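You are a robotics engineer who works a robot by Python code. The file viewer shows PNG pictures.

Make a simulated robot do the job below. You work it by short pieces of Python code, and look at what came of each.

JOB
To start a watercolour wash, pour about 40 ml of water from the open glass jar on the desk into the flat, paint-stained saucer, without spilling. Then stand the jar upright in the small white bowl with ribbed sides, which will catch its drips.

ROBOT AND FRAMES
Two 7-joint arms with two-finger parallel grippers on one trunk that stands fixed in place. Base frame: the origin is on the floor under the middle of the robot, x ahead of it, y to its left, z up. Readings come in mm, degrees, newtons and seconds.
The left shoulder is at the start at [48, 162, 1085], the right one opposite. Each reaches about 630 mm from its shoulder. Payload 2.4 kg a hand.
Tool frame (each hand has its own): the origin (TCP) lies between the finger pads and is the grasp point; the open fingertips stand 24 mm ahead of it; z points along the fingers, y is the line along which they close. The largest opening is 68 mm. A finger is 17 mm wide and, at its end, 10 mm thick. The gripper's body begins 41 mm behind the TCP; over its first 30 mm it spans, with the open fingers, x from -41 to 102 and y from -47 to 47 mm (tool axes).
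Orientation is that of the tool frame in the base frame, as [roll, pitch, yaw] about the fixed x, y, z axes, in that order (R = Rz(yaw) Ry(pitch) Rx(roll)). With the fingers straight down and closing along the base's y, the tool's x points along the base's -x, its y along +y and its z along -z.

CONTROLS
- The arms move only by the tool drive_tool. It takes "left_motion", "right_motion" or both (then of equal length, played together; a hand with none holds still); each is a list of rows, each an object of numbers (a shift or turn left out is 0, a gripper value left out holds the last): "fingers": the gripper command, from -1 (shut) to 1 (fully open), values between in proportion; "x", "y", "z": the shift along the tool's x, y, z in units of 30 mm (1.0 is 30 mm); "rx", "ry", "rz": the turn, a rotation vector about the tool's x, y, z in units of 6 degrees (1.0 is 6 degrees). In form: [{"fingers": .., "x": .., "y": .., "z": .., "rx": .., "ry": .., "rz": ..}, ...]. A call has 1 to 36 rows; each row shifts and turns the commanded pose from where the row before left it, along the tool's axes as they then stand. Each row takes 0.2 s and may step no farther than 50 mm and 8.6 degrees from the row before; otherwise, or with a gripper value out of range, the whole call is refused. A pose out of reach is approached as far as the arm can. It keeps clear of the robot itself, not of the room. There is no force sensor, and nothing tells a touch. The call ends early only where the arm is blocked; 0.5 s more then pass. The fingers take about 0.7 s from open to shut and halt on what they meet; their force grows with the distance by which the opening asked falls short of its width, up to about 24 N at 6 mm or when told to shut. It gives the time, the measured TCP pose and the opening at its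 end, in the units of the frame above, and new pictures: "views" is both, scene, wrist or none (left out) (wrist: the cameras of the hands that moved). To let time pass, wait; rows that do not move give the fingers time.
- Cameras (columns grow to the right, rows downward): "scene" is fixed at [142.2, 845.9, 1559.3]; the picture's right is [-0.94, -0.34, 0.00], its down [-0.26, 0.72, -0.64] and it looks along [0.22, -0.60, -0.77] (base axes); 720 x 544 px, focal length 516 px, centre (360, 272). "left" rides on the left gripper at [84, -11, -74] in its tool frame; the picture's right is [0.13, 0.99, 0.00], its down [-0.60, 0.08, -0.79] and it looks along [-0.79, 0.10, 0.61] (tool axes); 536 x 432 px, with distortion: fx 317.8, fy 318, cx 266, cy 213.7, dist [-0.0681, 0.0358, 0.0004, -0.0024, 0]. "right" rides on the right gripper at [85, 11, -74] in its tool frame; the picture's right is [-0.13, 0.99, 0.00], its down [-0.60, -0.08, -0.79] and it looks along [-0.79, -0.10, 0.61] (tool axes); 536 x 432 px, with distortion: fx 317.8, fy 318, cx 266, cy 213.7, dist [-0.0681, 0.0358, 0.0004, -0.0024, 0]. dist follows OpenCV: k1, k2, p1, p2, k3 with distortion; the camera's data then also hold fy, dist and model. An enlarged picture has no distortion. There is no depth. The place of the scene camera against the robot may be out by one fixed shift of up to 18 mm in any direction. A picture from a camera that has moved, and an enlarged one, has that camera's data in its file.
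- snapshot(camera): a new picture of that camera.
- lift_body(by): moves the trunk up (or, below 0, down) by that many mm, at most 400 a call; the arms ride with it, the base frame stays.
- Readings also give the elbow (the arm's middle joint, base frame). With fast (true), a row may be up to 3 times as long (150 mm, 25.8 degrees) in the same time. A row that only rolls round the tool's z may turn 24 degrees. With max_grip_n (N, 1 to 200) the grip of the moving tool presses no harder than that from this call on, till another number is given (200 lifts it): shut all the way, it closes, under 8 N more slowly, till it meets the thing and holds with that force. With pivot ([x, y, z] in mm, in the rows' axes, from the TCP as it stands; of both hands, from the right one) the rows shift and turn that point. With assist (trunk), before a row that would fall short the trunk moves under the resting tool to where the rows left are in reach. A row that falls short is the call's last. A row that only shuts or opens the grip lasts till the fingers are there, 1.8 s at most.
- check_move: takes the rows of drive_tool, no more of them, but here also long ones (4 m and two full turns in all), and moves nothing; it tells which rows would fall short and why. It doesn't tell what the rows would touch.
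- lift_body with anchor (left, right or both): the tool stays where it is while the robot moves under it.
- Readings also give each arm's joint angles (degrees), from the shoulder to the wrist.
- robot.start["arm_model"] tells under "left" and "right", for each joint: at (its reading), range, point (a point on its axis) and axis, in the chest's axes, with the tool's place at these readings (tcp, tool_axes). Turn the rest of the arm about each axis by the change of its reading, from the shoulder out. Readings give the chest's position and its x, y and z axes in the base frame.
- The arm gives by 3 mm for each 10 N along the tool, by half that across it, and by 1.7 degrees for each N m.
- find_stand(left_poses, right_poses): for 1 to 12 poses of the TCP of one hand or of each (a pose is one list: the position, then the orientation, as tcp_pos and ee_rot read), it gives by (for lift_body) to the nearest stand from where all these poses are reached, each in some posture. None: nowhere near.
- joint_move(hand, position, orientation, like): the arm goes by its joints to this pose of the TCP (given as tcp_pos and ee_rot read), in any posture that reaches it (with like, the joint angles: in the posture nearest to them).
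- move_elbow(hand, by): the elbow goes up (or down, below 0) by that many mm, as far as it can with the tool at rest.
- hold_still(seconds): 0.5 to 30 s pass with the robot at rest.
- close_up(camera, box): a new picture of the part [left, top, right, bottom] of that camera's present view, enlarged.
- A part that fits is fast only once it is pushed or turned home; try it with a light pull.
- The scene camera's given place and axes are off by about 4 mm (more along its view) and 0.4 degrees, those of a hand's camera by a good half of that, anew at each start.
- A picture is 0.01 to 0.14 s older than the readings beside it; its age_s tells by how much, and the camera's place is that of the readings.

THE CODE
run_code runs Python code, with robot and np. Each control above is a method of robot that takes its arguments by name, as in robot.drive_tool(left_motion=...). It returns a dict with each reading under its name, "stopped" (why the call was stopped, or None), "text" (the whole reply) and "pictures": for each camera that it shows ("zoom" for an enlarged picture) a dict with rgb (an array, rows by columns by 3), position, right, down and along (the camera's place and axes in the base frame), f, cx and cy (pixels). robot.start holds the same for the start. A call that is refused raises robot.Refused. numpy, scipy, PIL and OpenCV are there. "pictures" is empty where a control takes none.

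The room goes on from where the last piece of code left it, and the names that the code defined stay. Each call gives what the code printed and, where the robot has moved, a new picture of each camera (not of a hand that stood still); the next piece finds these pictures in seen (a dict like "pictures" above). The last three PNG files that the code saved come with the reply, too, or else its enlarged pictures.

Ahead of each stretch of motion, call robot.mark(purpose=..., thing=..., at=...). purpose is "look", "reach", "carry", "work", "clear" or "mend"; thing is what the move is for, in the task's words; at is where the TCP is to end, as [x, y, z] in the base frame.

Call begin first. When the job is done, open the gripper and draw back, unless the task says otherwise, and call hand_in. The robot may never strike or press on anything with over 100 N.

Request:
begin()

```text
The code runs in /workdir/runs/start0.
time_s: 0.0
left_tcp_pos: [255.1, 293.9, 1021.6]
left_ee_rot: [180.0, -0.1, -180.0]
left_opening: 68.1
left_joint angles: [13.0, 94.6, 18.6, 124.6, 108.4, -107.4, 38.0]
left_elbow: [70.0, 399.6, 1117.2]
right_tcp_pos: [377.9, 6.7, 1114.8]
right_ee_rot: [-179.9, 0.0, 180.0]
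right_opening: 68.1
right_joint angles: [118.6, 6.3, -73.6, 65.6, -76.4, 115.2, -114.4]
right_elbow: [270.7, -164.1, 1183.9]
trunk travel left (down, up): [-300.0, 550.0]
chest position: [33.2, 3.0, 1087.7]
chest axes: [[0.9929, 0.0001, -0.1185], [-0.0004, 1.0, -0.0021], [0.1185, 0.0022, 0.9929]]
at 0 s; pictures: scene, right, left
```

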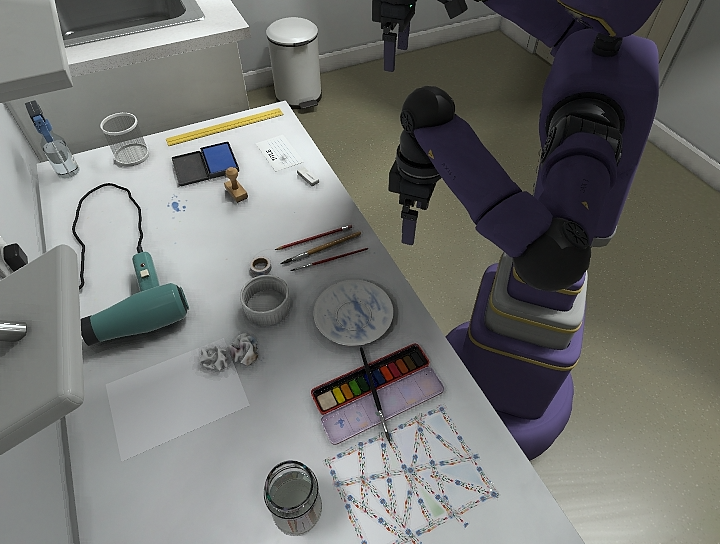

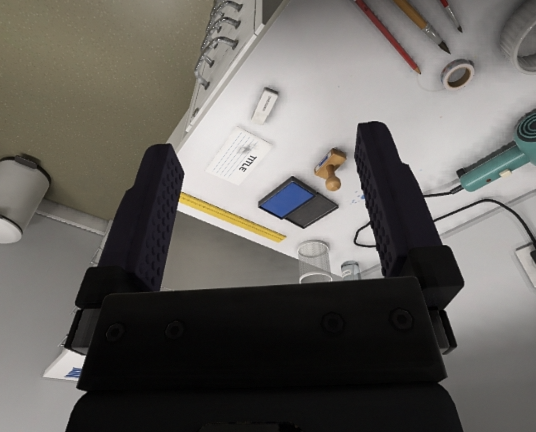

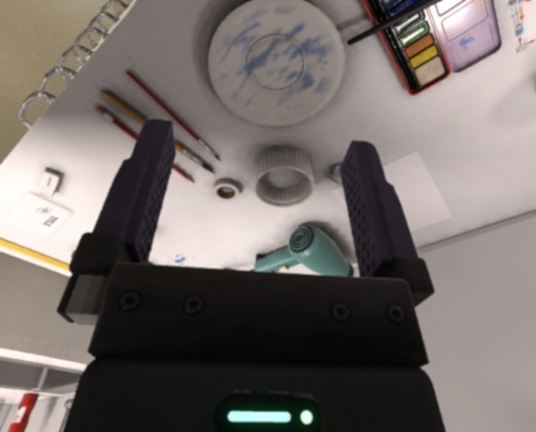

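```python
import json
s=robot.start
print(s.keys())
print(s['text'])
print(json.dumps(s['arm_model'],default=lambda o:o.tolist()))
for k,p in s['pictures'].items():
    print(k,{a:b for a,b in p.items() if a!='rgb'})
from PIL import Image
def save(p,n): Image.fromarray(np.asarray(p['rgb']).astype(np.uint8)).save(n)
Z={}
for n,box in [('jar',[233,440,353,544]),('bowl',[220,250,340,340]),('saucer',[295,265,415,355])]:
    r=robot.close_up(camera='scene',box=box)
    Z[n]=r['pictures']['zoom']
    print(n,{a:b for a,b in Z[n].items() if a!='rgb'},Z[n]['rgb'].shape)
    save(Z[n],n+'.png')
```

```text
dict_keys(['stopped', 'text', 'time_s', 'left_tcp_pos', 'left_ee_rot', 'left_opening', 'left_joint angles', 'left_elbow', 'right_tcp_pos', 'right_ee_rot', 'right_opening', 'right_joint angles', 'right_elbow', 'trunk travel left (down, up)', 'chest position', 'chest axes', 'pictures', 'arm_model'])
time_s: 0.0
left_tcp_pos: [255.1, 293.9, 1021.6]
left_ee_rot: [180.0, -0.1, -180.0]
left_opening: 68.1
left_joint angles: [13.0, 94.6, 18.6, 124.6, 108.4, -107.4, 38.0]
left_elbow: [70.0, 399.6, 1117.2]
right_tcp_pos: [377.9, 6.7, 1114.8]
right_ee_rot: [-179.9, 0.0, 180.0]
right_opening: 68.1
right_joint angles: [118.6, 6.3, -73.6, 65.6, -76.4, 115.2, -114.4]
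right_elbow: [270.7, -164.1, 1183.9]
trunk travel left (down, up): [-300.0, 550.0]
chest position: [33.2, 3.0, 1087.7]
chest axes: [[0.9929, 0.0001, -0.1185], [-0.0004, 1.0, -0.0021], [0.1185, 0.0022, 0.9929]]
{"left": {"at": [12.97, 94.61, 18.59, 124.63, 108.45, -107.45, 37.99], "range": [[-66.0, 170.0], [-23.0, 147.0], [-147.0, 147.0], [2.0, 144.0], [-164.0, 164.0], [-115.0, 115.0], [-172.0, 172.0]], "point": [[15.1, 98.8, 0.1], [15.1, 159.9, 0.3], [13.7, 231.4, 6.0], [32.9, 397.6, 33.3], [95.3, 377.2, 70.2], [201.9, 288.9, 128.3], [208.7, 289.1, 73.8]], "axis": [[0.0003, -1.0, -0.0021], [0.9735, -0.0002, 0.2288], [0.0186, -0.9966, -0.0803], [0.5265, 0.0781, -0.8466], [-0.71, 0.5881, -0.3873], [-0.6102, -0.7883, -0.0785], [-0.1224, -0.004, 0.9925]], "slides": [false, false, false, false, false, false, false], "tcp": [222.2, 289.5, -36.4], "tool_axes": [[-0.9925, -0.0003, -0.1224], [-0.0008, 1.0, 0.0039], [0.1224, 0.004, -0.9925]]}, "right": {"at": [118.62, 6.28, -73.58, 65.64, -76.36, 115.25, -114.4], "range": [[-66.0, 170.0], [-23.0, 147.0], [-147.0, 147.0], [2.0, 144.0], [-164.0, 164.0], [-115.0, 115.0], [-172.0, 172.0]], "point": [[15.2, -103.4, -0.3], [15.2, -164.5, -0.4], [77.6, -172.5, 34.0], [222.2, -165.9, 122.2], [265.9, -120.8, 163.7], [313.7, 2.7, 234.5], [320.4, 2.9, 179.9]], "axis": [[0.0003, -1.0, -0.0021], [0.4829, 0.002, -0.8757], [0.8704, -0.1102, 0.4798], [-0.4902, -0.2828, 0.8244], [0.3182, 0.8225, 0.4714], [-0.9042, 0.4128, -0.1099], [0.1221, 0.003, -0.9925]], "slides": [false, false, false, false, false, false, false], "tcp": [334.0, 3.2, 69.7], "tool_axes": [[-0.9925, -0.0004, -0.1221], [-0.0008, 1.0, 0.003], [0.1221, 0.003, -0.9925]]}}
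scene {'position': array([ 142.2,  845.9, 1559.3]), 'right': array([-0.9406, -0.3396,  0.    ]), 'down': array([-0.2617,  0.7247, -0.6374]), 'along': array([ 0.2165, -0.5995, -0.7705]), 'f': 516.5, 'cx': 360.0, 'cy': 272.0, 'age_s': 0.129}
right {'position': array([ 294.3,   19.8, 1188. ]), 'right': array([ 0.128 ,  0.9918, -0.0014]), 'down': array([ 0.6051, -0.0769,  0.7924]), 'along': array([ 0.7858, -0.1023, -0.61  ]), 'f': 317.8, 'cx': 266.0, 'cy': 213.7, 'fy': 318.0, 'dist': array([-0.0681,  0.0358,  0.0004, -0.0024,  0.    ]), 'model': 'radial', 'age_s': 0.131}
left {'position': array([ 169.8,  282.4, 1096. ]), 'right': array([-0.13  ,  0.9915, -0.0013]), 'down': array([0.6045, 0.0803, 0.7925]), 'along': array([ 0.7859,  0.1023, -0.6098]), 'f': 317.8, 'cx': 266.0, 'cy': 213.7, 'fy': 318.0, 'dist': array([-0.0681,  0.0358,  0.0004, -0.0024,  0.    ]), 'model': 'radial', 'age_s': 0.108}
jar {'position': array([ 142.2,  845.9, 1559.3]), 'right': array([-0.9406, -0.3396,  0.    ]), 'down': array([-0.2617,  0.7247, -0.6374]), 'along': array([ 0.2165, -0.5995, -0.7705]), 'f': 2701.6, 'cx': 710.5, 'cy': -878.8, 'age_s': 0.129} (544, 720, 3)
bowl {'position': array([ 142.2,  845.9, 1559.3]), 'right': array([-0.9406, -0.3396,  0.    ]), 'down': array([-0.2617,  0.7247, -0.6374]), 'along': array([ 0.2165, -0.5995, -0.7705]), 'f': 3098.9, 'cx': 840.0, 'cy': 134.0, 'age_s': 0.129} (544, 720, 3)
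saucer {'position': array([ 142.2,  845.9, 1559.3]), 'right': array([-0.9406, -0.3396,  0.    ]), 'down': array([-0.2617,  0.7247, -0.6374]), 'along': array([ 0.2165, -0.5995, -0.7705]), 'f': 3098.9, 'cx': 390.0, 'cy': 44.0, 'age_s': 0.129} (544, 720, 3)
at 0 s; pictures: jar.png, bowl.png, saucer.png
```

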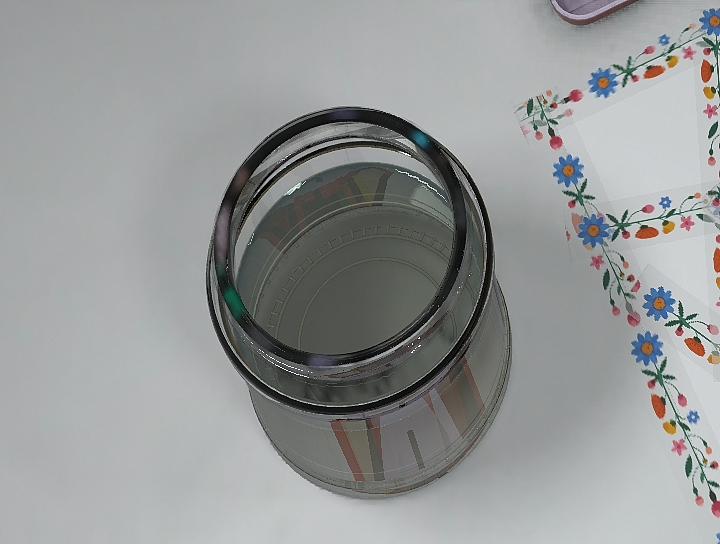

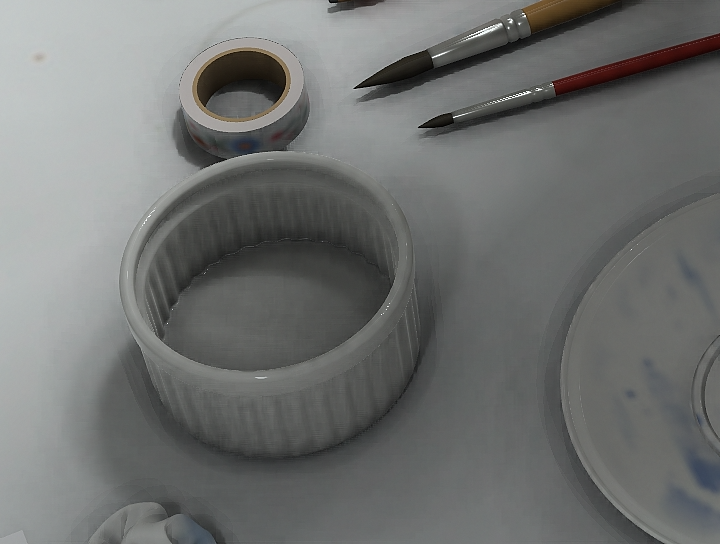

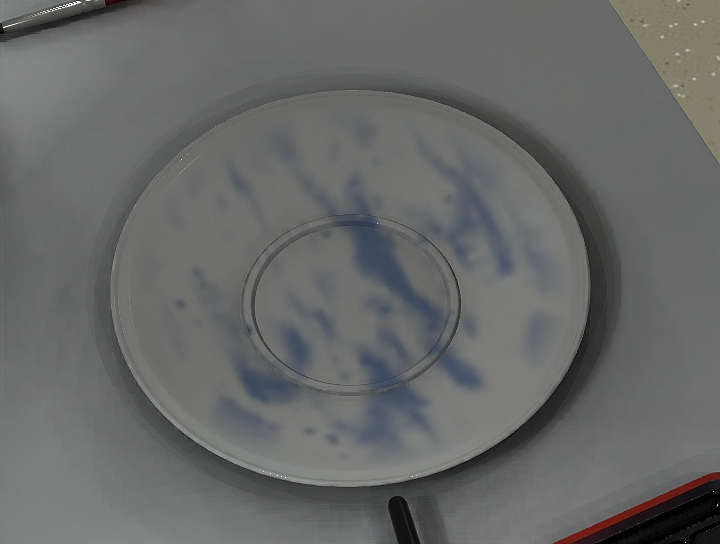

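```python
for n,cam,box in [('L1','left',[190,0,370,140]),('L2','left',[170,120,330,240]),('R1','right',[380,0,536,125])]:
    r=robot.close_up(camera=cam,box=box)
    Z[n]=r['pictures']['zoom']
    print(n,{a:b for a,b in Z[n].items() if a!='rgb'},Z[n]['rgb'].shape)
    save(Z[n],n+'.png')
```

```text
L1 {'position': array([ 169.8,  282.4, 1096. ]), 'right': array([-0.13  ,  0.9915, -0.0013]), 'down': array([0.6045, 0.0803, 0.7925]), 'along': array([ 0.7859,  0.1023, -0.6098]), 'f': 919.3, 'cx': 224.3, 'cy': 642.4, 'age_s': 0.108} (434, 536, 3)
L2 {'position': array([ 169.8,  282.4, 1096. ]), 'right': array([-0.13  ,  0.9915, -0.0013]), 'down': array([0.6045, 0.0803, 0.7925]), 'along': array([ 0.7859,  0.1023, -0.6098]), 'f': 1054.5, 'cx': 321.1, 'cy': 330.1, 'age_s': 0.108} (434, 536, 3)
R1 {'position': array([ 294.3,   19.8, 1188. ]), 'right': array([ 0.128 ,  0.9918, -0.0014]), 'down': array([ 0.6051, -0.0769,  0.7924]), 'along': array([ 0.7858, -0.1023, -0.61  ]), 'f': 1030.8, 'cx': -375.9, 'cy': 722.2, 'age_s': 0.131} (434, 536, 3)
at 0 s; pictures: L1.png, L2.png, R1.png
```

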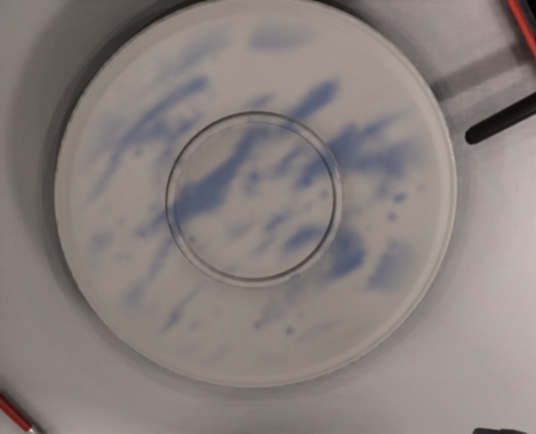

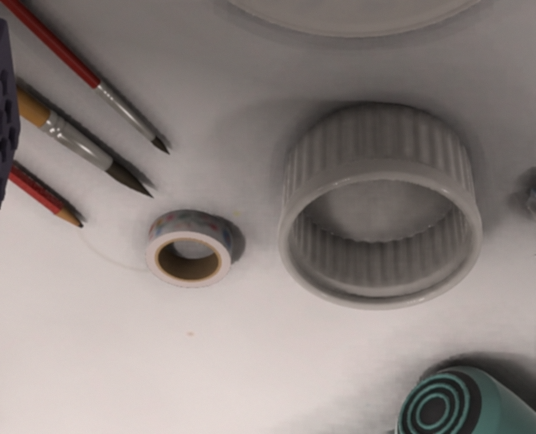

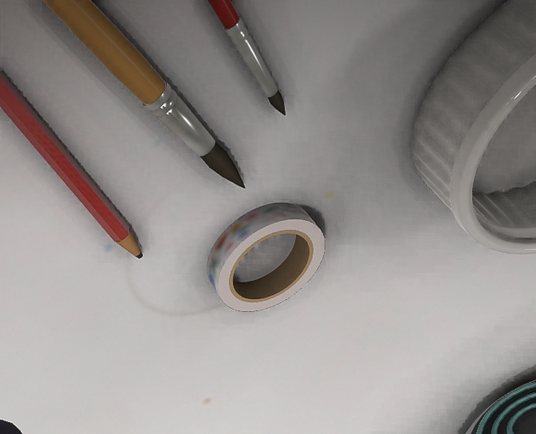

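```python
import cv2
from scipy.optimize import least_squares
from scipy.spatial.transform import Rotation as Rot
def ray(p,u,v):
    if 'dist' in p and p['dist'] is not None:
        K=np.array([[p['f'],0,p['cx']],[0,p.get('fy',p['f']),p['cy']],[0,0,1]])
        x,y=cv2.undistortPoints(np.array([[[u,v]]],float),K,np.array(p['dist']))[0,0]
    else:
        x=(u-p['cx'])/p['f'];y=(v-p['cy'])/p['f']
    d=np.array(p['along'])+x*np.array(p['right'])+y*np.array(p['down'])
    return np.array(p['position'],float),d/np.linalg.norm(d)
def proj(p,X):
    X=np.atleast_2d(X)-np.array(p['position'])
    x=X@p['right']/(X@p['along']);y=X@p['down']/(X@p['along'])
    if 'dist' in p and p['dist'] is not None:
        k1,k2,p1,p2,k3=p['dist'];r2=x*x+y*y;f=1+k1*r2+k2*r2**2+k3*r2**3
        x,y=x*f+2*p1*x*y+p2*(r2+2*x*x),y*f+p1*(r2+2*y*y)+2*p2*x*y
    return np.c_[p['cx']+p['f']*x,p['cy']+p.get('fy',p['f'])*y]
def tri(rays):
    A=np.zeros((3,3));b=np.zeros(3)
    for o,d in rays:
        M=np.eye(3)-np.outer(d,d);A+=M;b+=M@o
    X=np.linalg.solve(A,b)
    return X,[np.linalg.norm(np.cross(X-o,d)) for o,d in rays]
def onz(p,u,v,z):
    o,d=ray(p,u,v);return o+d*(z-o[2])/d[2]
np.set_printoptions(precision=1,suppress=True)
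pts={'small':dict(bowl=(418,127),L2=(170,154),R1=(286,115)),
'big':dict(bowl=(354,88),L2=(154,197),R1=(245,188)),
'stain':dict(bowl=(39,57),L2=(190,334),R1=(207,401))}
for n,d in pts.items():
    for ks in (['L2','R1'],['bowl','L2'],['bowl','R1'],['bowl','L2','R1']):
        X,e=tri([ray(Z[k],*d[k]) for k in ks]);print(n,ks,X,np.array(e))
for n,d in {'dot':dict(saucer=(180,304),L1=(290,331)),'dot2':dict(saucer=(307,431),L1=(392,217)),'brushend':dict(saucer=(396,497),L1=(466,138))}.items():
    print(n,tri([ray(Z[k],*d[k]) for k in d]))
```

```text
small ['L2', 'R1'] [503.9 257.6 744.7] [0.9 0.9]
small ['bowl', 'L2'] [508.6 256.2 740.4] [1.3 1.3]
small ['bowl', 'R1'] [506.3 258.6 744.7] [1.4 1.4]
small ['bowl', 'L2', 'R1'] [506.  258.  743.6] [2.1 1.7 1.2]
big ['L2', 'R1'] [531.3 250.7 745.7] [0.9 0.9]
big ['bowl', 'L2'] [536.  249.2 742. ] [1.5 1.5]
big ['bowl', 'R1'] [533.5 251.4 746.3] [1.5 1.5]
big ['bowl', 'L2', 'R1'] [533.3 250.9 745. ] [2.3 1.8 1.2]
stain ['L2', 'R1'] [642.7 270.7 740.4] [1. 1.]
stain ['bowl', 'L2'] [649.5 269.3 735.7] [1.5 1.5]
stain ['bowl', 'R1'] [646.  272.  740.4] [1.8 1.8]
stain ['bowl', 'L2', 'R1'] [646.  271.2 738.9] [2.5 2.  1.6]
dot (array([395.4, 339.8, 750.1]), [np.float64(0.4181560513098847), np.float64(0.4181560513100876)])
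dot2 (array([341.2, 369.7, 749.3]), [np.float64(0.15400392456938605), np.float64(0.15400392456931544)])
brushend (array([306.4, 386.2, 756. ]), [np.float64(0.08935435528197498), np.float64(0.08935435528192583)])
at 0 s; pictures: none, as the robot has not moved
```

```python
r=robot.close_up(camera='scene',box=[250,452,340,540]);Z['jar2']=r['pictures']['zoom']
print({a:b for a,b in Z['jar2'].items() if a!='rgb'},Z['jar2']['rgb'].shape)
def big(p,box,s,name,over=None,grid=50,gamma=1.0):
    im=np.asarray(p['rgb']).astype(np.uint8)
    if gamma!=1: im=(255*(im/255.)**gamma).astype(np.uint8)
    l,t,r,b=box
    im=cv2.resize(im[t:b,l:r],None,fx=s,fy=s,interpolation=cv2.INTER_CUBIC).copy()
    if grid:
        for x in range((l//grid+1)*grid,r,grid):
            cv2.line(im,(int((x-l+.5)*s),0),(int((x-l+.5)*s),8),(255,255,0),1);cv2.putText(im,str(x),(int((x-l)*s)-12,20),0,0.4,(255,255,0),1)
        for y in range((t//grid+1)*grid,b,grid):
            cv2.line(im,(0,int((y-t+.5)*s)),(8,int((y-t+.5)*s)),(255,255,0),1);cv2.putText(im,str(y),(10,int((y-t)*s)+4),0,0.4,(255,255,0),1)
    for uv,c in (over or []):
        for u,v in uv:
            cv2.circle(im,(int(round((u-l+.5)*s)),int(round((v-t+.5)*s))),1,c,-1)
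    Image.fromarray(im).save(name)
big(Z['jar2'],[100,20,620,530],2,'j2.png',gamma=0.75)
```

```text
{'position': array([ 142.2,  845.9, 1559.3]), 'right': array([-0.9, -0.3,  0. ]), 'down': array([-0.3,  0.7, -0.6]), 'along': array([ 0.2, -0.6, -0.8]), 'f': 3192.8, 'cx': 761.8, 'cy': -1112.7, 'age_s': 0.129} (544, 720, 3)
at 0 s; pictures: j2.png
```

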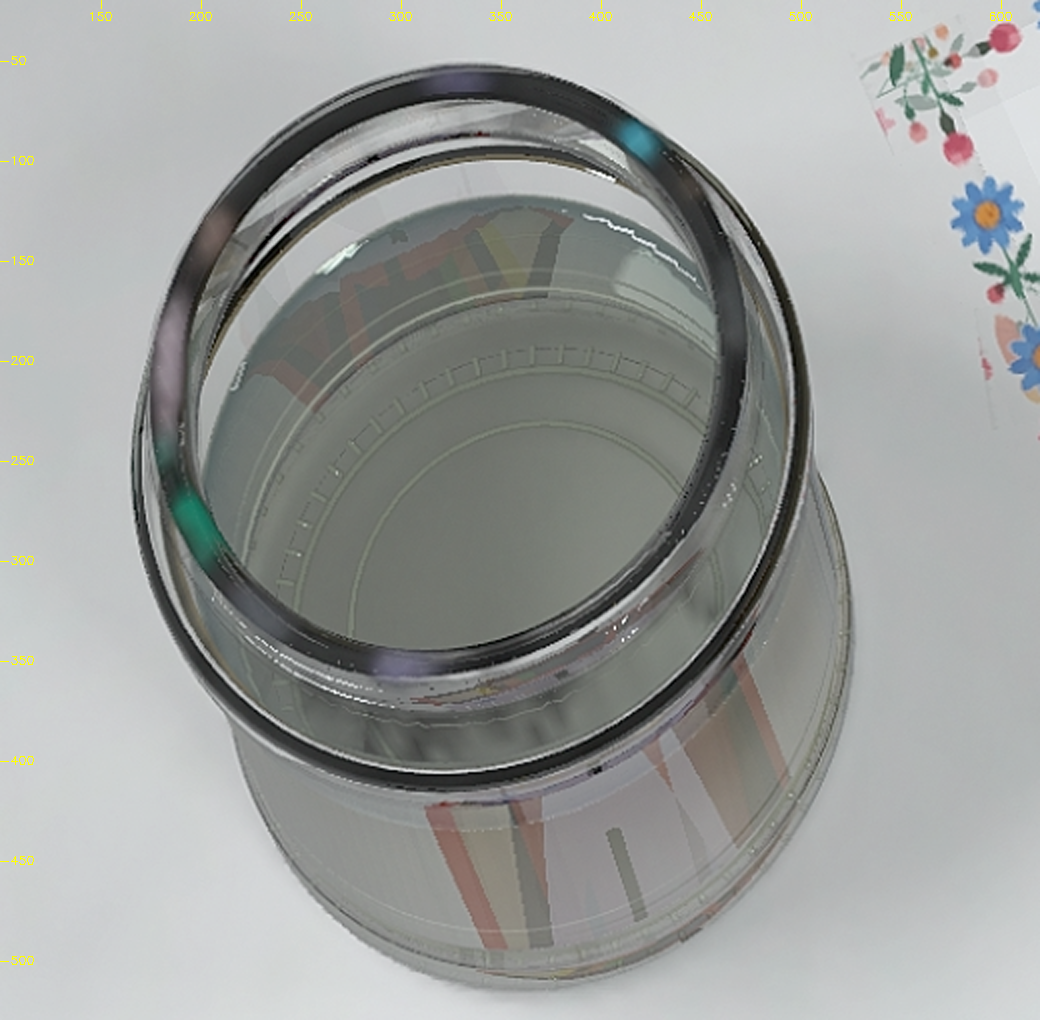

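```python
def D(l): return [(100+x/2-.5,20+y/2-.5) for x,y in l]
J={'rimo':D([(470,64),(330,103),(220,203),(165,320),(152,410),(175,520),(420,678),(560,645),(680,550),(745,400),(690,165),(600,95)]),
'rimi':D([(470,99),(340,133),(240,220),(195,330),(186,420),(205,520),(290,615),(420,650),(560,615),(660,530),(715,400),(710,280),(660,180),(570,118)]),
'sh':D([(132,460),(150,580),(220,700),(330,770),(460,792),(600,765),(720,680),(790,550),(812,420),(790,290),(735,200)]),
'base':D([(853,620),(830,760),(760,870),(660,950),(540,978),(400,955),(300,880),(245,790)]),
'water':D([(510,195),(400,215),(300,285),(230,380),(205,470),(620,215),(690,265),(460,830),(340,810),(600,810)])}
p=Z['jar2']
def cres(p,uv,x,y,z,r):
    return [np.hypot(*(onz(p,u,v,z)[:2]-[x,y]))-r for u,v in uv]
for zb in (743,745):
    def f(q):
        x,y=q[:2]
        return np.r_[cres(p,J['base'],x,y,zb,q[2]),cres(p,J['rimo'],x,y,q[3],q[4]),cres(p,J['rimi'],x,y,q[3],q[5]),cres(p,J['sh'],x,y,q[6],q[7]),cres(p,J['water'],x,y,q[8],q[9])]
    o=least_squares(f,[400,600,35,820,30,27,805,35,790,32]);print(o.x,np.std(o.fun)); 
print(o.fun)
def circ(x,y,z,r,n=120):
    a=np.linspace(0,2*np.pi,n,endpoint=False);return np.c_[x+r*np.cos(a),y+r*np.sin(a),np.full(n,z)]
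q=o.x
big(p,[100,20,620,530],2,'j2.png',gamma=0.75,over=[(proj(p,circ(q[0],q[1],z,r)),c) for z,r,c in [(745,q[2],(255,0,0)),(q[3],q[4],(255,0,0)),(q[3],q[5],(255,0,0)),(q[6],q[7],(0,255,0)),(q[8],q[9],(0,0,255))]])
big(Z['bowl'],[90,130,450,480],3,'b.png',gamma=0.6)
big(Z['L2'],[260,80,500,330],4,'b2.png',gamma=0.7)
```

```text
[ 306.   670.2   37.7 1559.3  240.2  240.2  822.3   37.5  796.3   34.8] 0.3285884907440449
[ 305.6  670.6   37.6 1559.3  239.6  239.6  824.1   37.5  798.2   34.7] 0.32778342277700745
[-0.2  0.2  0.1  0.3 -0.3 -0.2 -0.1  0.3  0.   0.   0.   0.   0.   0.
  0.   0.   0.   0.   0.   0.   0.   0.   0.   0.   0.   0.   0.   0.
  0.   0.   0.   0.   0.   0.   0.3 -0.1 -0.2 -0.7 -0.6  0.3  1.   0.1
 -0.1  0.  -0.   0.2  0.8  0.4  0.2 -0.7 -0.2 -1.2 -0.5  0.7  0.3]
at 0 s; pictures: j2.png, b.png, b2.png
```

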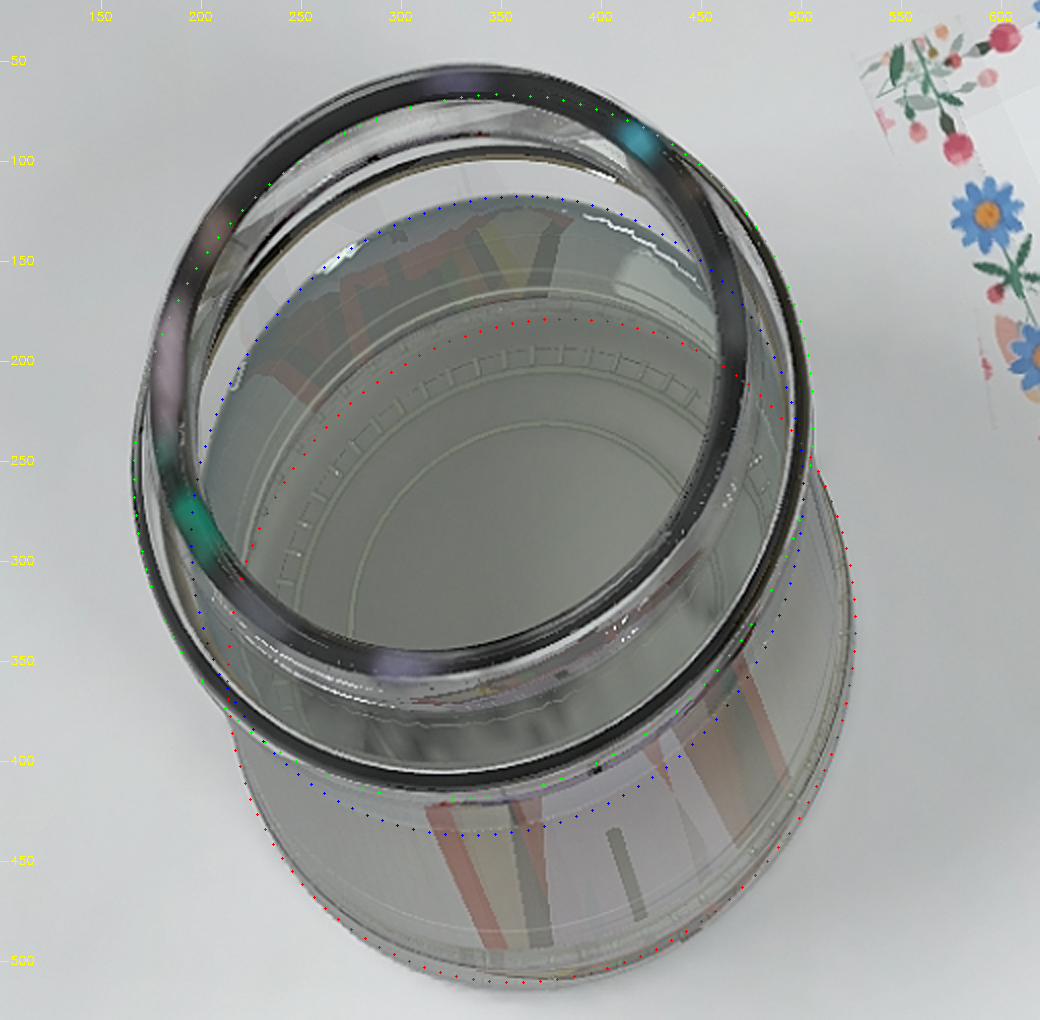

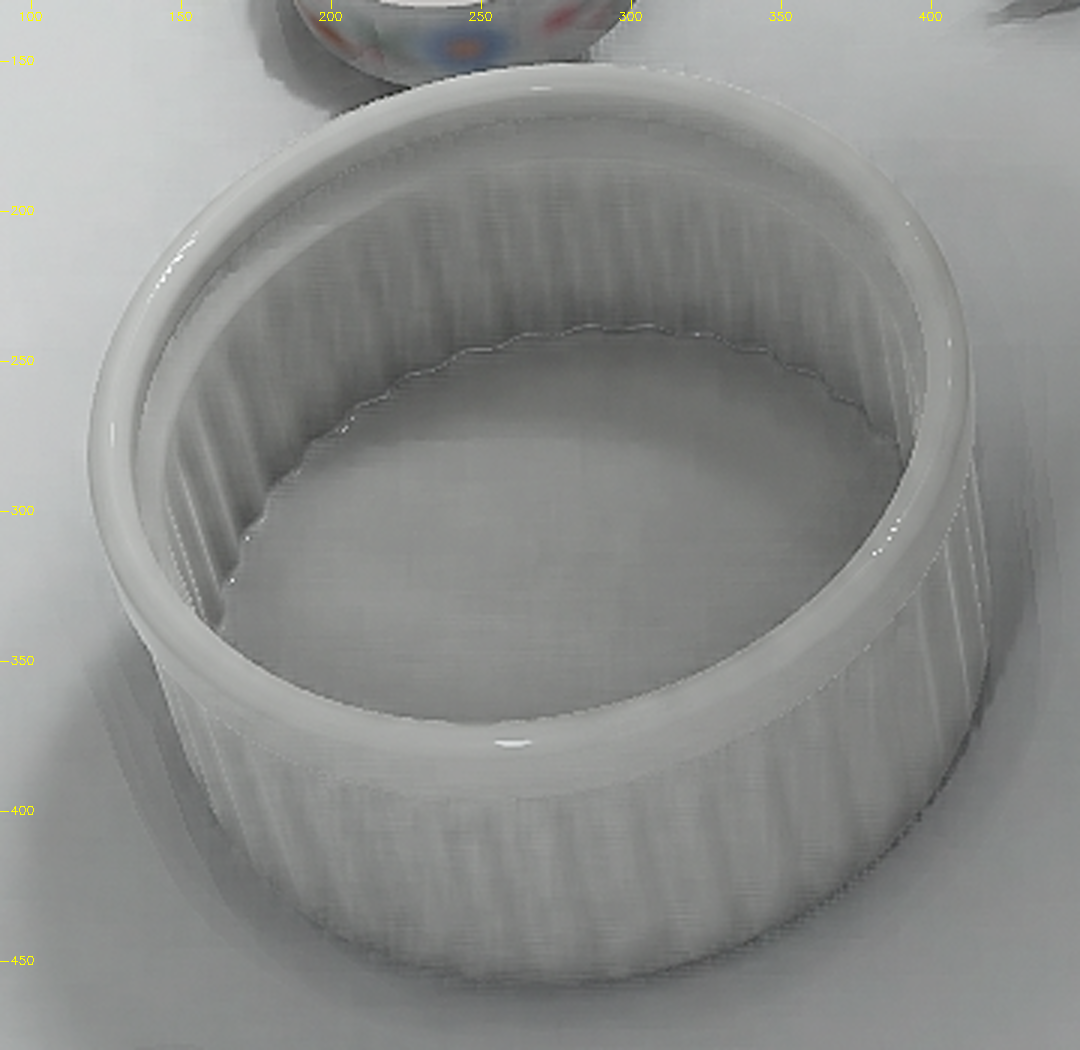

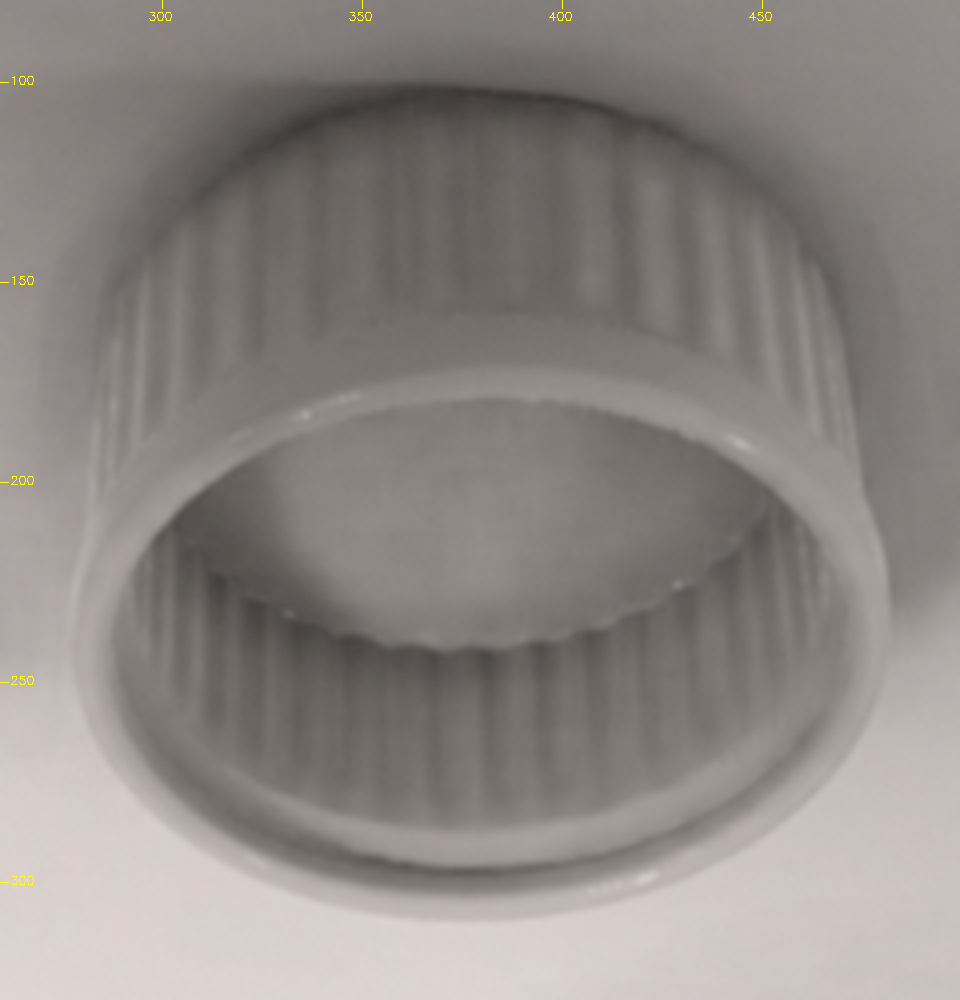

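```python
def pres(p,uv,x,y,z,r):
    out=[]
    for u,v in uv:
        X=onz(p,u,v,z);d=X[:2]-[x,y];n=np.linalg.norm(d)
        Y=np.r_[np.array([x,y])+d/n*r,z]
        out.append(np.sign(n-r)*np.linalg.norm(proj(p,Y)[0]-[u,v]))
    return np.array(out)
p=Z['jar2']
for zb in (743,745,748):
    def f(q):
        x,y=q[:2]
        return np.r_[pres(p,J['base'],x,y,zb,q[2]),pres(p,J['rimo'],x,y,q[3],q[4]),pres(p,J['rimi'],x,y,q[3],q[5]),pres(p,J['sh'],x,y,q[6],q[7]),pres(p,J['water'],x,y,q[8],q[9])]
    o=least_squares(f,[306,670,37,840,30,27,820,35,790,32]);print(o.x,np.std(o.fun)); 
print(o.fun)
q=o.x
big(p,[100,20,620,530],2,'j2.png',gamma=0.75,over=[(proj(p,circ(q[0],q[1],z,r)),c) for z,r,c in [(zb,q[2],(255,0,0)),(q[3],q[4],(255,0,0)),(q[3],q[5],(255,0,0)),(q[6],q[7],(0,255,0)),(q[8],q[9],(0,0,255))]])
def DD(l,l0,t0,s): return [(l0+x/s-.5,t0+y/s-.5) for x,y in l]
Bs={'ro':DD([(590,63),(400,95),(240,185),(130,310),(88,450),(110,560),(760,105),(890,195),(960,310),(972,390)],90,130,3),
'ri':DD([(135,460),(160,560),(230,645),(350,705),(490,722),(650,690),(800,600),(900,480),(925,380),(890,260),(770,160),(590,118),(400,148),(240,245)],90,130,3),
'fl':DD([(620,326),(480,348),(350,415),(260,520),(760,350),(870,410)],90,130,3),
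'ba':DD([(560,985),(400,962),(280,895),(700,962),(850,885),(950,770)],90,130,3)}
Bl={'ro':DD([(480,921),(300,885),(160,800),(85,700),(72,640),(660,885),(800,800),(875,700),(890,620)],260,80,4),
'ri':DD([(490,398),(330,420),(200,495),(130,580),(110,650),(150,750),(290,845),(480,880),(660,845),(800,750),(848,640),(800,520),(660,425)],260,80,4),
'fl':DD([(470,650),(340,635),(220,575),(610,625),(730,555)],260,80,4),
'ba':DD([(470,88),(330,115),(200,195),(620,112),(750,190)],260,80,4)}
for nm,pp,B in (('scene',Z['bowl'],Bs),('left',Z['L2'],Bl)):
    def f(q):
        x,y=q[:2]
        return np.r_[pres(pp,B['ba'],x,y,741,q[2]),pres(pp,B['ro'],x,y,q[3],q[4]),pres(pp,B['ri'],x,y,q[3],q[5]),pres(pp,B['fl'],x,y,q[6],q[7])]
    o=least_squares(f,[520,330,42,785,45,40,746,38]);print(nm,o.x,np.std(o.fun))
def f(q):
    x,y=q[:2];out=[]
    for pp,B in ((Z['bowl'],Bs),(Z['L2'],Bl)):
        out+=[pres(pp,B['ba'],x,y,q[8],q[2]),pres(pp,B['ro'],x,y,q[3],q[4]),pres(pp,B['ri'],x,y,q[3],q[5]),pres(pp,B['fl'],x,y,q[6],q[7])]
    return np.concatenate(out)
o=least_squares(f,[520,330,42,785,45,40,746,38,741]);print(o.x,np.std(o.fun))
Ss={'ro':[(350,90),(230,123),(140,205),(110,290),(140,385),(230,462),(350,487),(470,455),(560,375),(591,285),(560,195),(470,118)],'ring':[(355,213),(280,240),(241,310),(280,377),(350,396),(425,372),(461,303),(425,237)]}
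Sl={'ro':[(55,200),(100,82),(80,292),(150,360),(250,387),(360,355),(430,285),(457,190),(420,70),(340,12),(160,22)],'ring':[(255,111),(190,140),(165,203),(195,268),(253,287),(318,260),(342,198),(315,135)]}
def f(q):
    x,y=q[:2];out=[]
    for pp,B in ((Z['saucer'],Ss),(Z['L1'],Sl)):
        out+=[pres(pp,B['ro'],x,y,q[2],q[3]),pres(pp,B['ring'],x,y,q[4],q[5])]
    return np.concatenate(out)
o=least_squares(f,[350,320,758,70,748,32]);print('saucer',o.x,np.std(o.fun))
```

```text
[306.  670.1  37.7 846.2  32.1  28.9 822.3  37.5 796.   34.8] 1.7799917041427418
[305.6 670.6  37.6 847.9  32.   28.9 824.1  37.4 797.9  34.7] 1.7799917098076101
[305.  671.2  37.5 850.6  31.9  28.8 826.8  37.3 800.7  34.6] 1.7799917150427094
[-1.   0.9  0.4  1.7 -1.4 -0.9 -0.5  1.1  1.7  1.2 -0.5 -1.   0.3  0.8
 -1.9 -2.2 -0.2 -0.1  1.5  0.5 -1.4 -0.6  0.3 -2.4 -1.4  3.1  2.9  0.3
 -0.2  0.7 -0.2 -0.6  0.2 -1.4  1.1 -0.3 -0.7 -3.2 -3.1  1.9  4.6  0.7
 -0.5  0.3 -0.2  0.8  3.4  1.6  0.8 -2.9 -0.6 -5.1 -2.5  3.3  1.4]
scene [510.5 354.8  42.9 784.9  45.7  40.2 748.   39.3] 1.4631718584489726
left [502.5 351.2  38.8 788.   44.   39.1 752.9  37.7] 1.0453167669298935
[512.2 352.3  42.  780.2  45.8  40.3 741.5  40.7 734.6] 2.120857743584233
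saucer [346.6 317.1 757.4  75.  743.9  34.9] 2.1817295448680842
at 0 s; pictures: j2.png
```

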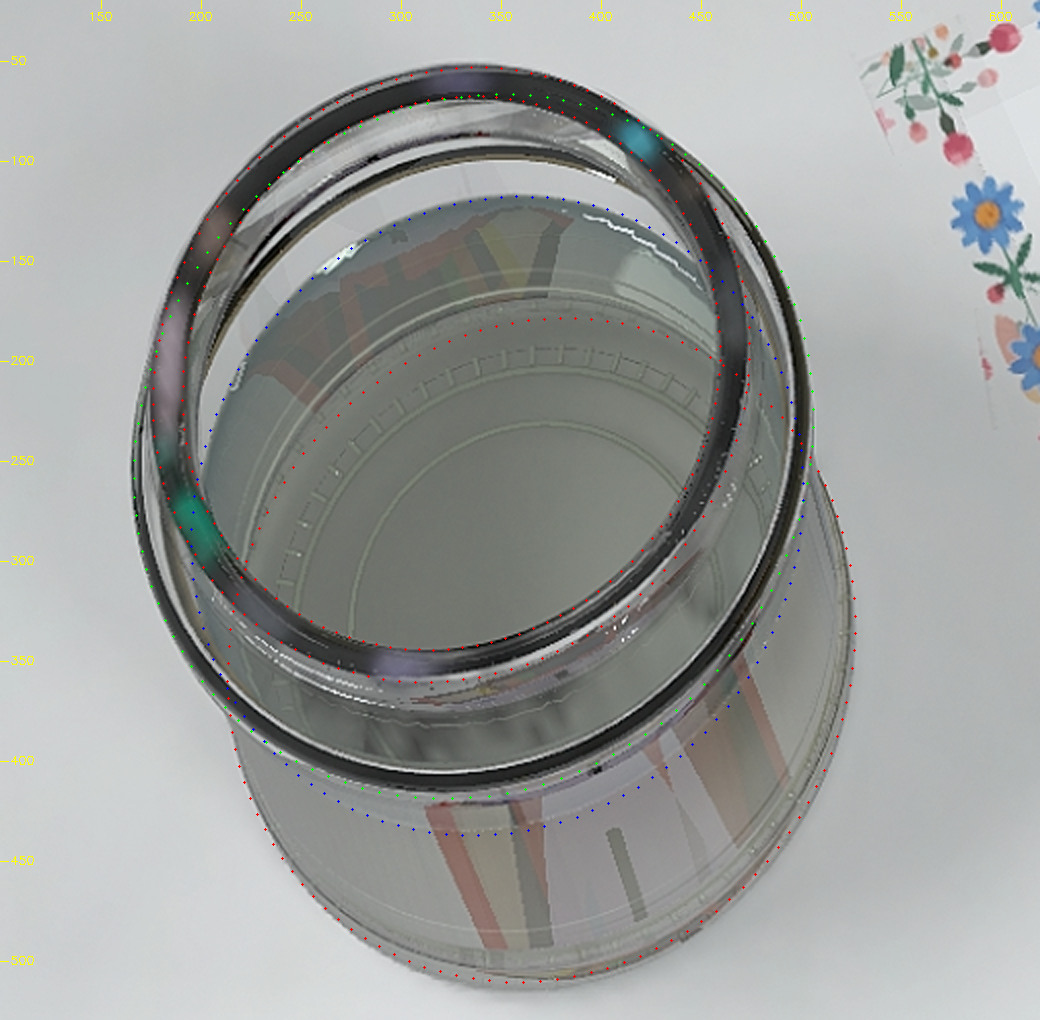

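```python
S=s['pictures']['scene']
for n,uv in {'edge1':(285,101),'edge2':(582,542),'pb1':(311,391),'pb2':(417,344),'pb3':(444,392),'pb4':(333,445),'tissue':(228,356),'dryer':(186,300),'wall':(72,500),'tape':(260,268)}.items(): print(n,onz(S,*uv,740))
def Rt(head,pitch,roll=0):
    # tool z along heading, pitched down; tool x up
    h,pt=np.radians([head,pitch])
    z=np.array([np.cos(h)*np.cos(pt),np.sin(h)*np.cos(pt),-np.sin(pt)])
    x=np.array([np.cos(h)*np.sin(pt),np.sin(h)*np.sin(pt),np.cos(pt)])
    R=np.c_[x,np.cross(z,x),z]
    return R@Rot.from_euler('z',roll,degrees=True).as_matrix()
def rpy(R): return Rot.from_matrix(R).as_euler('xyz',degrees=True)
def Rof(e): return Rot.from_euler('xyz',e,degrees=True).as_matrix()
def P6(p,R): return [float(v) for v in np.r_[p,rpy(R)]]
import warnings;warnings.simplefilter('ignore')
for hd in (50,63,75):
    u=np.array([np.cos(np.radians(hd)),np.sin(np.radians(hd)),0])
    g=np.array([306,670,837.])
    poses=[P6(g,Rt(hd,0)),P6(g-100*u,Rt(hd,0)),P6(g+[0,0,60],Rt(hd,0))]
    r=robot.find_stand(left_poses=poses);print(hd,r['text'])
    poses+=[P6([310,300,835],Rt(25,65)),P6([320,330,880],Rt(25,20)),P6([508,353,845],Rt(22,0)),P6([508,353,900],Rt(22,0))]
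    r=robot.find_stand(left_poses=poses);print(hd,r['text'])
```

```text
edge1 [ 786.1 -311.2  740. ]
edge2 [-98.7 573.7 740. ]
pb1 [361.4 488.4 740. ]
pb2 [214.9 334.9 740. ]
pb3 [144.6 412.1 740. ]
pb4 [290.4 563.6 740. ]
tissue [530.5 475.8 740. ]
dryer [670.6 392.2 740. ]
wall [629.4 775.6 740. ]
tape [571.  268.7 740. ]
50 by: -200.0
50 by: -300.0
63 by: -200.0
63 by: -300.0
75 by: -200.0
75 by: -300.0
at 0 s; pictures: scene
```

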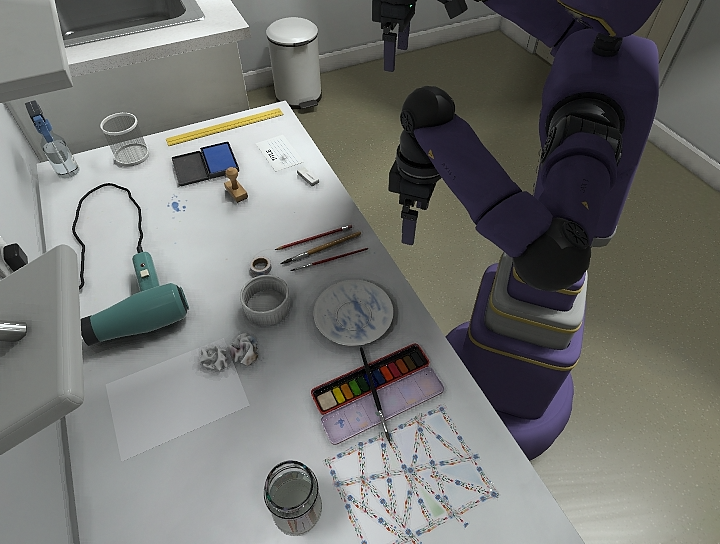

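```python
AM=s['arm_model']
def fk(hand,q,cpos,cax):
    m=AM[hand];R=np.eye(3);t=np.zeros(3);pts=[]
    for i in range(7):
        a=np.array(m['axis'][i]);a=a/np.linalg.norm(a);p0=np.array(m['point'][i])
        pts.append(R@p0+t)
        Ri=Rot.from_rotvec(a*np.radians(q[i]-m['at'][i])).as_matrix()
        t=R@(p0-Ri@p0)+t;R=R@Ri
    C=np.array(cax).T
    tcp=C@(R@np.array(m['tcp'])+t)+cpos
    Rr=C@R@np.array(m['tool_axes']).T
    return tcp,Rr,np.array(pts)@C.T+cpos
c0=np.array(s['chest position']);a0=np.array(s['chest axes'])
print(fk('left',s['left_joint angles'],c0,a0))
lo,hi=np.array(AM['left']['range']).T
def ik(p,R,q0,cpos,cax,hand='left',w=0.01):
    def f(q):
        t,Rr,_=fk(hand,q,cpos,cax)
        return np.r_[t-p,np.degrees(Rot.from_matrix(Rr@R.T).as_rotvec())*3,w*(q-q0)]
    o=least_squares(f,np.clip(q0,lo+.1,hi-.1),bounds=(lo,hi))
    return o.x,np.linalg.norm(o.fun[:6])
tests={'grasp':([306,670,837],63,0),'pre':([260,581,837],63,0),'lift':([306,670,900],63,0),
'pour25':([310,300,835],25,65),'pre25':([320,330,880],25,20),'pre0':([320,317,870],0,0),'pre-20':([320,330,870],-20,0),'pour-20':([310,330,835],-20,65),'pre45':([330,300,870],45,0),'pre45b':([330,300,870],45,40),'pour45':([330,300,835],45,65),
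'bowl22':([508,353,845],22,0),'bowl0':([508,353,845],0,0),'bowl45':([508,353,845],45,0),'bowlup':([508,353,900],22,0)}
for n,(p_,h,pt) in tests.items():
    print(n,robot.find_stand(left_poses=[P6(p_,Rt(h,pt))])['text'], robot.find_stand(left_poses=[P6(p_,Rt(h,pt)),P6([306,670,837],Rt(63,0))])['text'])
```

```text
(array([ 249.7,  292.5, 1024.8]), array([[-1., -0.,  0.],
       [-0.,  1.,  0.],
       [-0.,  0., -1.]]), array([[  48.2,  101.8, 1085.8],
       [  48.2,  162.9, 1085.9],
       [  47.4,  234.4, 1091.5],
       [  69.6,  400.7, 1116. ],
       [ 136. ,  380.4, 1145.3],
       [ 248.7,  292.3, 1190.7],
       [ 249.1,  292.4, 1135.8]]))
grasp by: -300.0 by: -300.0
pre by: -100.0 by: -300.0
lift by: -200.0 by: -200.0
pour25 by: 0.0 by: -300.0
pre25 by: 0.0 by: -300.0
pre0 by: 0.0 by: -100.0
pre-20 by: 0.0 by: -300.0
pour-20 by: 0.0 by: -300.0
pre45 by: 0.0 by: None
pre45b by: 0.0 by: -300.0
pour45 by: 0.0 by: -300.0
bowl22 by: -100.0 by: -300.0
bowl0 by: -100.0 by: -300.0
bowl45 by: -100.0 by: -300.0
bowlup by: -100.0 by: -300.0
at 0 s; pictures: scene
```

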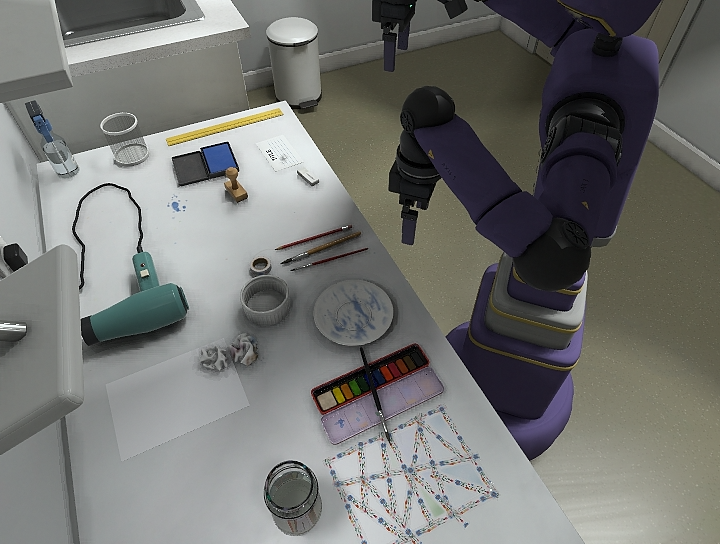

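```python
rng=np.random.default_rng(0)
def fam(p,R,cpos,cax,n=14):
    out=[]
    for i in range(n):
        q0=np.array(s['left_joint angles'])*(i==0)+(i>0)*rng.uniform(lo,hi)
        q,e=ik(np.array(p,float),R,q0,cpos,cax)
        if e<1.5:
            out.append((min(np.min(q-lo),np.min(hi-q)),q,fk('left',q,cpos,cax)[2][3]))
    return sorted(out,key=lambda a:-a[0])
import time
t0=time.time()
for dz in (-100,-150,-200):
    print('dz',dz)
    for n in ('grasp','pre0','pour25','bowl22'):
        p_,h,pt=tests[n]
        F=fam(p_,Rt(h,pt),c0+[0,0,dz],a0,8)
        for m,q,e in F[:4]: print('  ',n,round(m),q,e)
print(time.time()-t0)
```

```text
dz -100
   grasp 55 [ 13.4  80.7 -33.7  56.8 -30.  -40.8 -45.2] [ 76.1 396.6 935.7]
   grasp 53 [  17.8   44.8   40.2   56.8  -37.9  -13.9 -118.9] [ 98.5 343.5 835. ]
   grasp 42 [  69.7   83.8 -104.8   56.8  -23.2  -44.5  -34.1] [ 90.5 398.  956.8]
   grasp 27 [  47.9   30.3   78.6   56.8 -136.5   18.   -77.9] [179.6 305.9 843.9]
   pre0 8 [ 33.1 108.8 -77.4 136.5 -66.4 -58.5 -33.4] [  29.6  397.6 1035.5]
   pre0 3 [-46.1  44.2  37.5 136.5 160.8  12.2  74.1] [-66.9 341.  872.1]
   pre0 0 [ 144.8  147.  -142.4  136.5 -140.3   15.4    9. ] [-64.1 306.7 828.7]
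   pre0 0 [-45.5  43.6  37.5 136.5 164.   12.   70.5] [-67.1 339.3 869.7]
   pour25 9 [ 127.6   91.8 -120.7  134.9 -113.8   81.8   69.9] [ 68.  402.7 982.2]
   pour25 9 [   6.3  108.4   -9.6  134.9   70.6  -62.6 -102.2] [  74.2  391.3 1057. ]
   pour25 9 [ -10.4   85.    19.3  134.9   65.   -85.6 -111.9] [ 68.2 402.  966.9]
   pour25 3 [ -62.5   88.3   69.2  134.9   66.3  -81.5 -110. ] [ 67.8 402.7 983.5]
   bowl22 0 [-66.  132.   23.9  90.9 -16.5 -66.1 -30.8] [ 215.4  333.7 1013.3]
   bowl22 0 [-61.1 147.    4.1  90.9  -7.8 -69.6 -13.2] [ 244.6  291.7 1038.3]
   bowl22 0 [-66.  132.   23.9  90.9 -16.5 -66.1 -30.8] [ 215.5  333.7 1013.3]
   bowl22 0 [  33.6   -1.2   32.6   90.8 -164.    26.4  -29.6] [176.8 172.2 782.8]
dz -150
   grasp 52 [ 60.5  28.9  82.7  65.7  23.9 -27.7 107.4] [209.1 301.3 822.6]
   grasp 49 [ 76.5  91.5 -98.   65.7 -19.1 -41.7 -50.2] [ 65.5 402.7 925.5]
   grasp 18 [-48.1 121.7 -30.7  65.8  -0.2 -48.1  -0.3] [154.3 373.5 983.6]
   grasp 3 [ 60.9  91.4 -83.1  65.7 161.1  41.8 130.4] [ 66.2 402.7 926.7]
   pre0 2 [  52.1  -14.3   81.4  142.5 -134.   112.3  -57.3] [220.9 129.1 771.9]
   pre0 1 [ 13.3   0.8  57.5 142.5  59.5 -76.7 148.9] [ 90.1 188.2 700.3]
   pre0 1 [  82.7  118.1 -102.3  142.5  -50.3  -32.7  -50.9] [-40.7 386.  952. ]
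   pre0 1 [ 45.5 118.2 -76.9 142.5 121.5  47.8 145.5] [  -4.2  385.9 1009.8]
   pour25 11 [  79.1   90.2  -58.6  133.3 -103.5   90.6   66.8] [ 72.8 402.2 942.4]
   pour25 11 [   6.7   89.2   14.3  133.4   76.2  -91.4 -113.4] [ 73.5 402.2 939.2]
   pour25 11 [ 121.9   90.2 -101.3  133.4   76.5  -90.7 -113.2] [ 72.8 402.2 941.9]
   pour25 0 [  26.5   65.9    6.9  133.4   65.5 -115.  -121.7] [104.9 382.6 855.7]
   bowl22 3 [  58.4  -19.3   61.7   97.1 -161.2   44.   -67.8] [239.2 105.7 801.3]
   bowl22 2 [-48.9 145.    2.4  97.2  -6.9 -65.1 -18.2] [ 225.   299.2 1025.6]
   bowl22 0 [-48.9 147.    0.5  97.2  -6.2 -65.3 -15.9] [ 228.3  293.1 1028.1]
   bowl22 0 [-64.1 119.2  41.1  97.1 164.   59.  128.8] [179.  363.3 960.9]
dz -200
   grasp 51 [ 86.7  96.  -94.3  70.6 -10.9 -38.7 -69. ] [ 48.6 403.5 883.7]
   grasp 27 [ 52.1  34.   65.6  70.5   6.7 -30.9 145. ] [187.5 316.6 764. ]
   grasp 23 [-30.8 124.3 -39.2  70.6  -1.4 -43.7  -6.2] [137.6 370.  969.6]
   grasp 6 [-60.   82.7  58.6  70.6 -11.3 -37.9 -75.8] [ 46.  403.  870.1]
   pour25 15 [ 17.4 109.3   5.8 128.8 -87.1  79.8  65. ] [ 58.4 387.8 970.8]
   pour25 15 [   8.9   99.7   19.6  128.9   88.7  -90.3 -114.9] [ 70.7 397.2 935.7]
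   pour25 0 [ 13.5 147.  -13.3 128.8 -64.3  40.5  53.7] [  49.7  298.3 1084.8]
   pour25 0 [ 13.5 147.  -13.3 128.8 -64.3  40.5  53.7] [  49.7  298.3 1084.8]
   bowl22 43 [ 63.7  67.8 -58.  100.7  -8.7 -51.3 -94.2] [148.9 375.9 837.3]
   bowl22 0 [-37.7 147.   -1.6 100.7  -3.8 -59.1 -19.8] [ 206.5  293.9 1011.1]
   bowl22 0 [131.3  -1.8 147.  100.7   3.1 -59.4  26. ] [ 257.5  169.6 1004.2]
10.746227264404297
at 0 s; pictures: none, as the robot has not moved
```

```python
from scipy.spatial.transform import Slerp
ST={'r':s}
def cur():
    r=ST['r'];return np.array(r['left_tcp_pos'],float),Rof(r['left_ee_rot'])
def rows_of(poses,start=None,fingers=None):
    p,R=start or cur();rows=[]
    for i,(p2,R2) in enumerate(poses):
        d=R.T@(np.array(p2)-p)/30;w=np.degrees(Rot.from_matrix(R.T@R2).as_rotvec())/6
        row=dict(x=float(d[0]),y=float(d[1]),z=float(d[2]),rx=float(w[0]),ry=float(w[1]),rz=float(w[2]))
        if fingers is not None: row['fingers']=float(fingers)
        rows.append(row);p,R=np.array(p2),R2
    return rows
def stats(rows): return len(rows),max(30*np.linalg.norm([r.get(k,0) for k in 'xyz']) for r in rows),max(6*np.linalg.norm([r.get(k,0) for k in ('rx','ry','rz')]) for r in rows)
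def hp(R):
    z=R[:,2];y=R[:,1]
    h=np.degrees(np.arctan2(y[0],-y[1]))
    u=np.array([np.cos(np.radians(h)),np.sin(np.radians(h)),0])
    return h,np.degrees(np.arctan2(-z[2],z@u)),np.degrees(np.arcsin(y[2]))
def did(r):
    ST['r']=r;print(r['text']);print('head,pitch,yroll',np.round(hp(cur()[1]),2).tolist())
    return r
def ease(t): return t*t*(3-2*t)
robot.mark(purpose='reach',thing='open glass jar',at=[306,670,837])
did(robot.lift_body(by=-100));
```

```text
time_s: 1.8
left_tcp_pos: [253.0, 293.7, 922.2]
left_ee_rot: [180.0, -0.2, -180.0]
left_opening: 68.1
left_joint angles: [3.2, 86.8, 38.5, 128.4, 107.8, -116.0, 41.2]
left_elbow: [83.5, 402.6, 986.3]
right_tcp_pos: [377.4, 8.2, 1016.4]
right_ee_rot: [-179.9, 0.1, -179.9]
right_opening: 68.1
right_joint angles: [122.5, 8.3, -72.3, 72.5, -74.1, 115.2, -108.8]
right_elbow: [282.8, -170.5, 1082.7]
trunk travel left (down, up): [-200.0, 650.0]
chest position: [49.5, 2.4, 988.4]
chest axes: [[0.9822, -0.0004, -0.1879], [0.0, 1.0, -0.002], [0.1879, 0.002, 0.9822]]
head,pitch,yroll [-180.0, 89.8, 0.0]
at 2 s; pictures: scene, right, left
```

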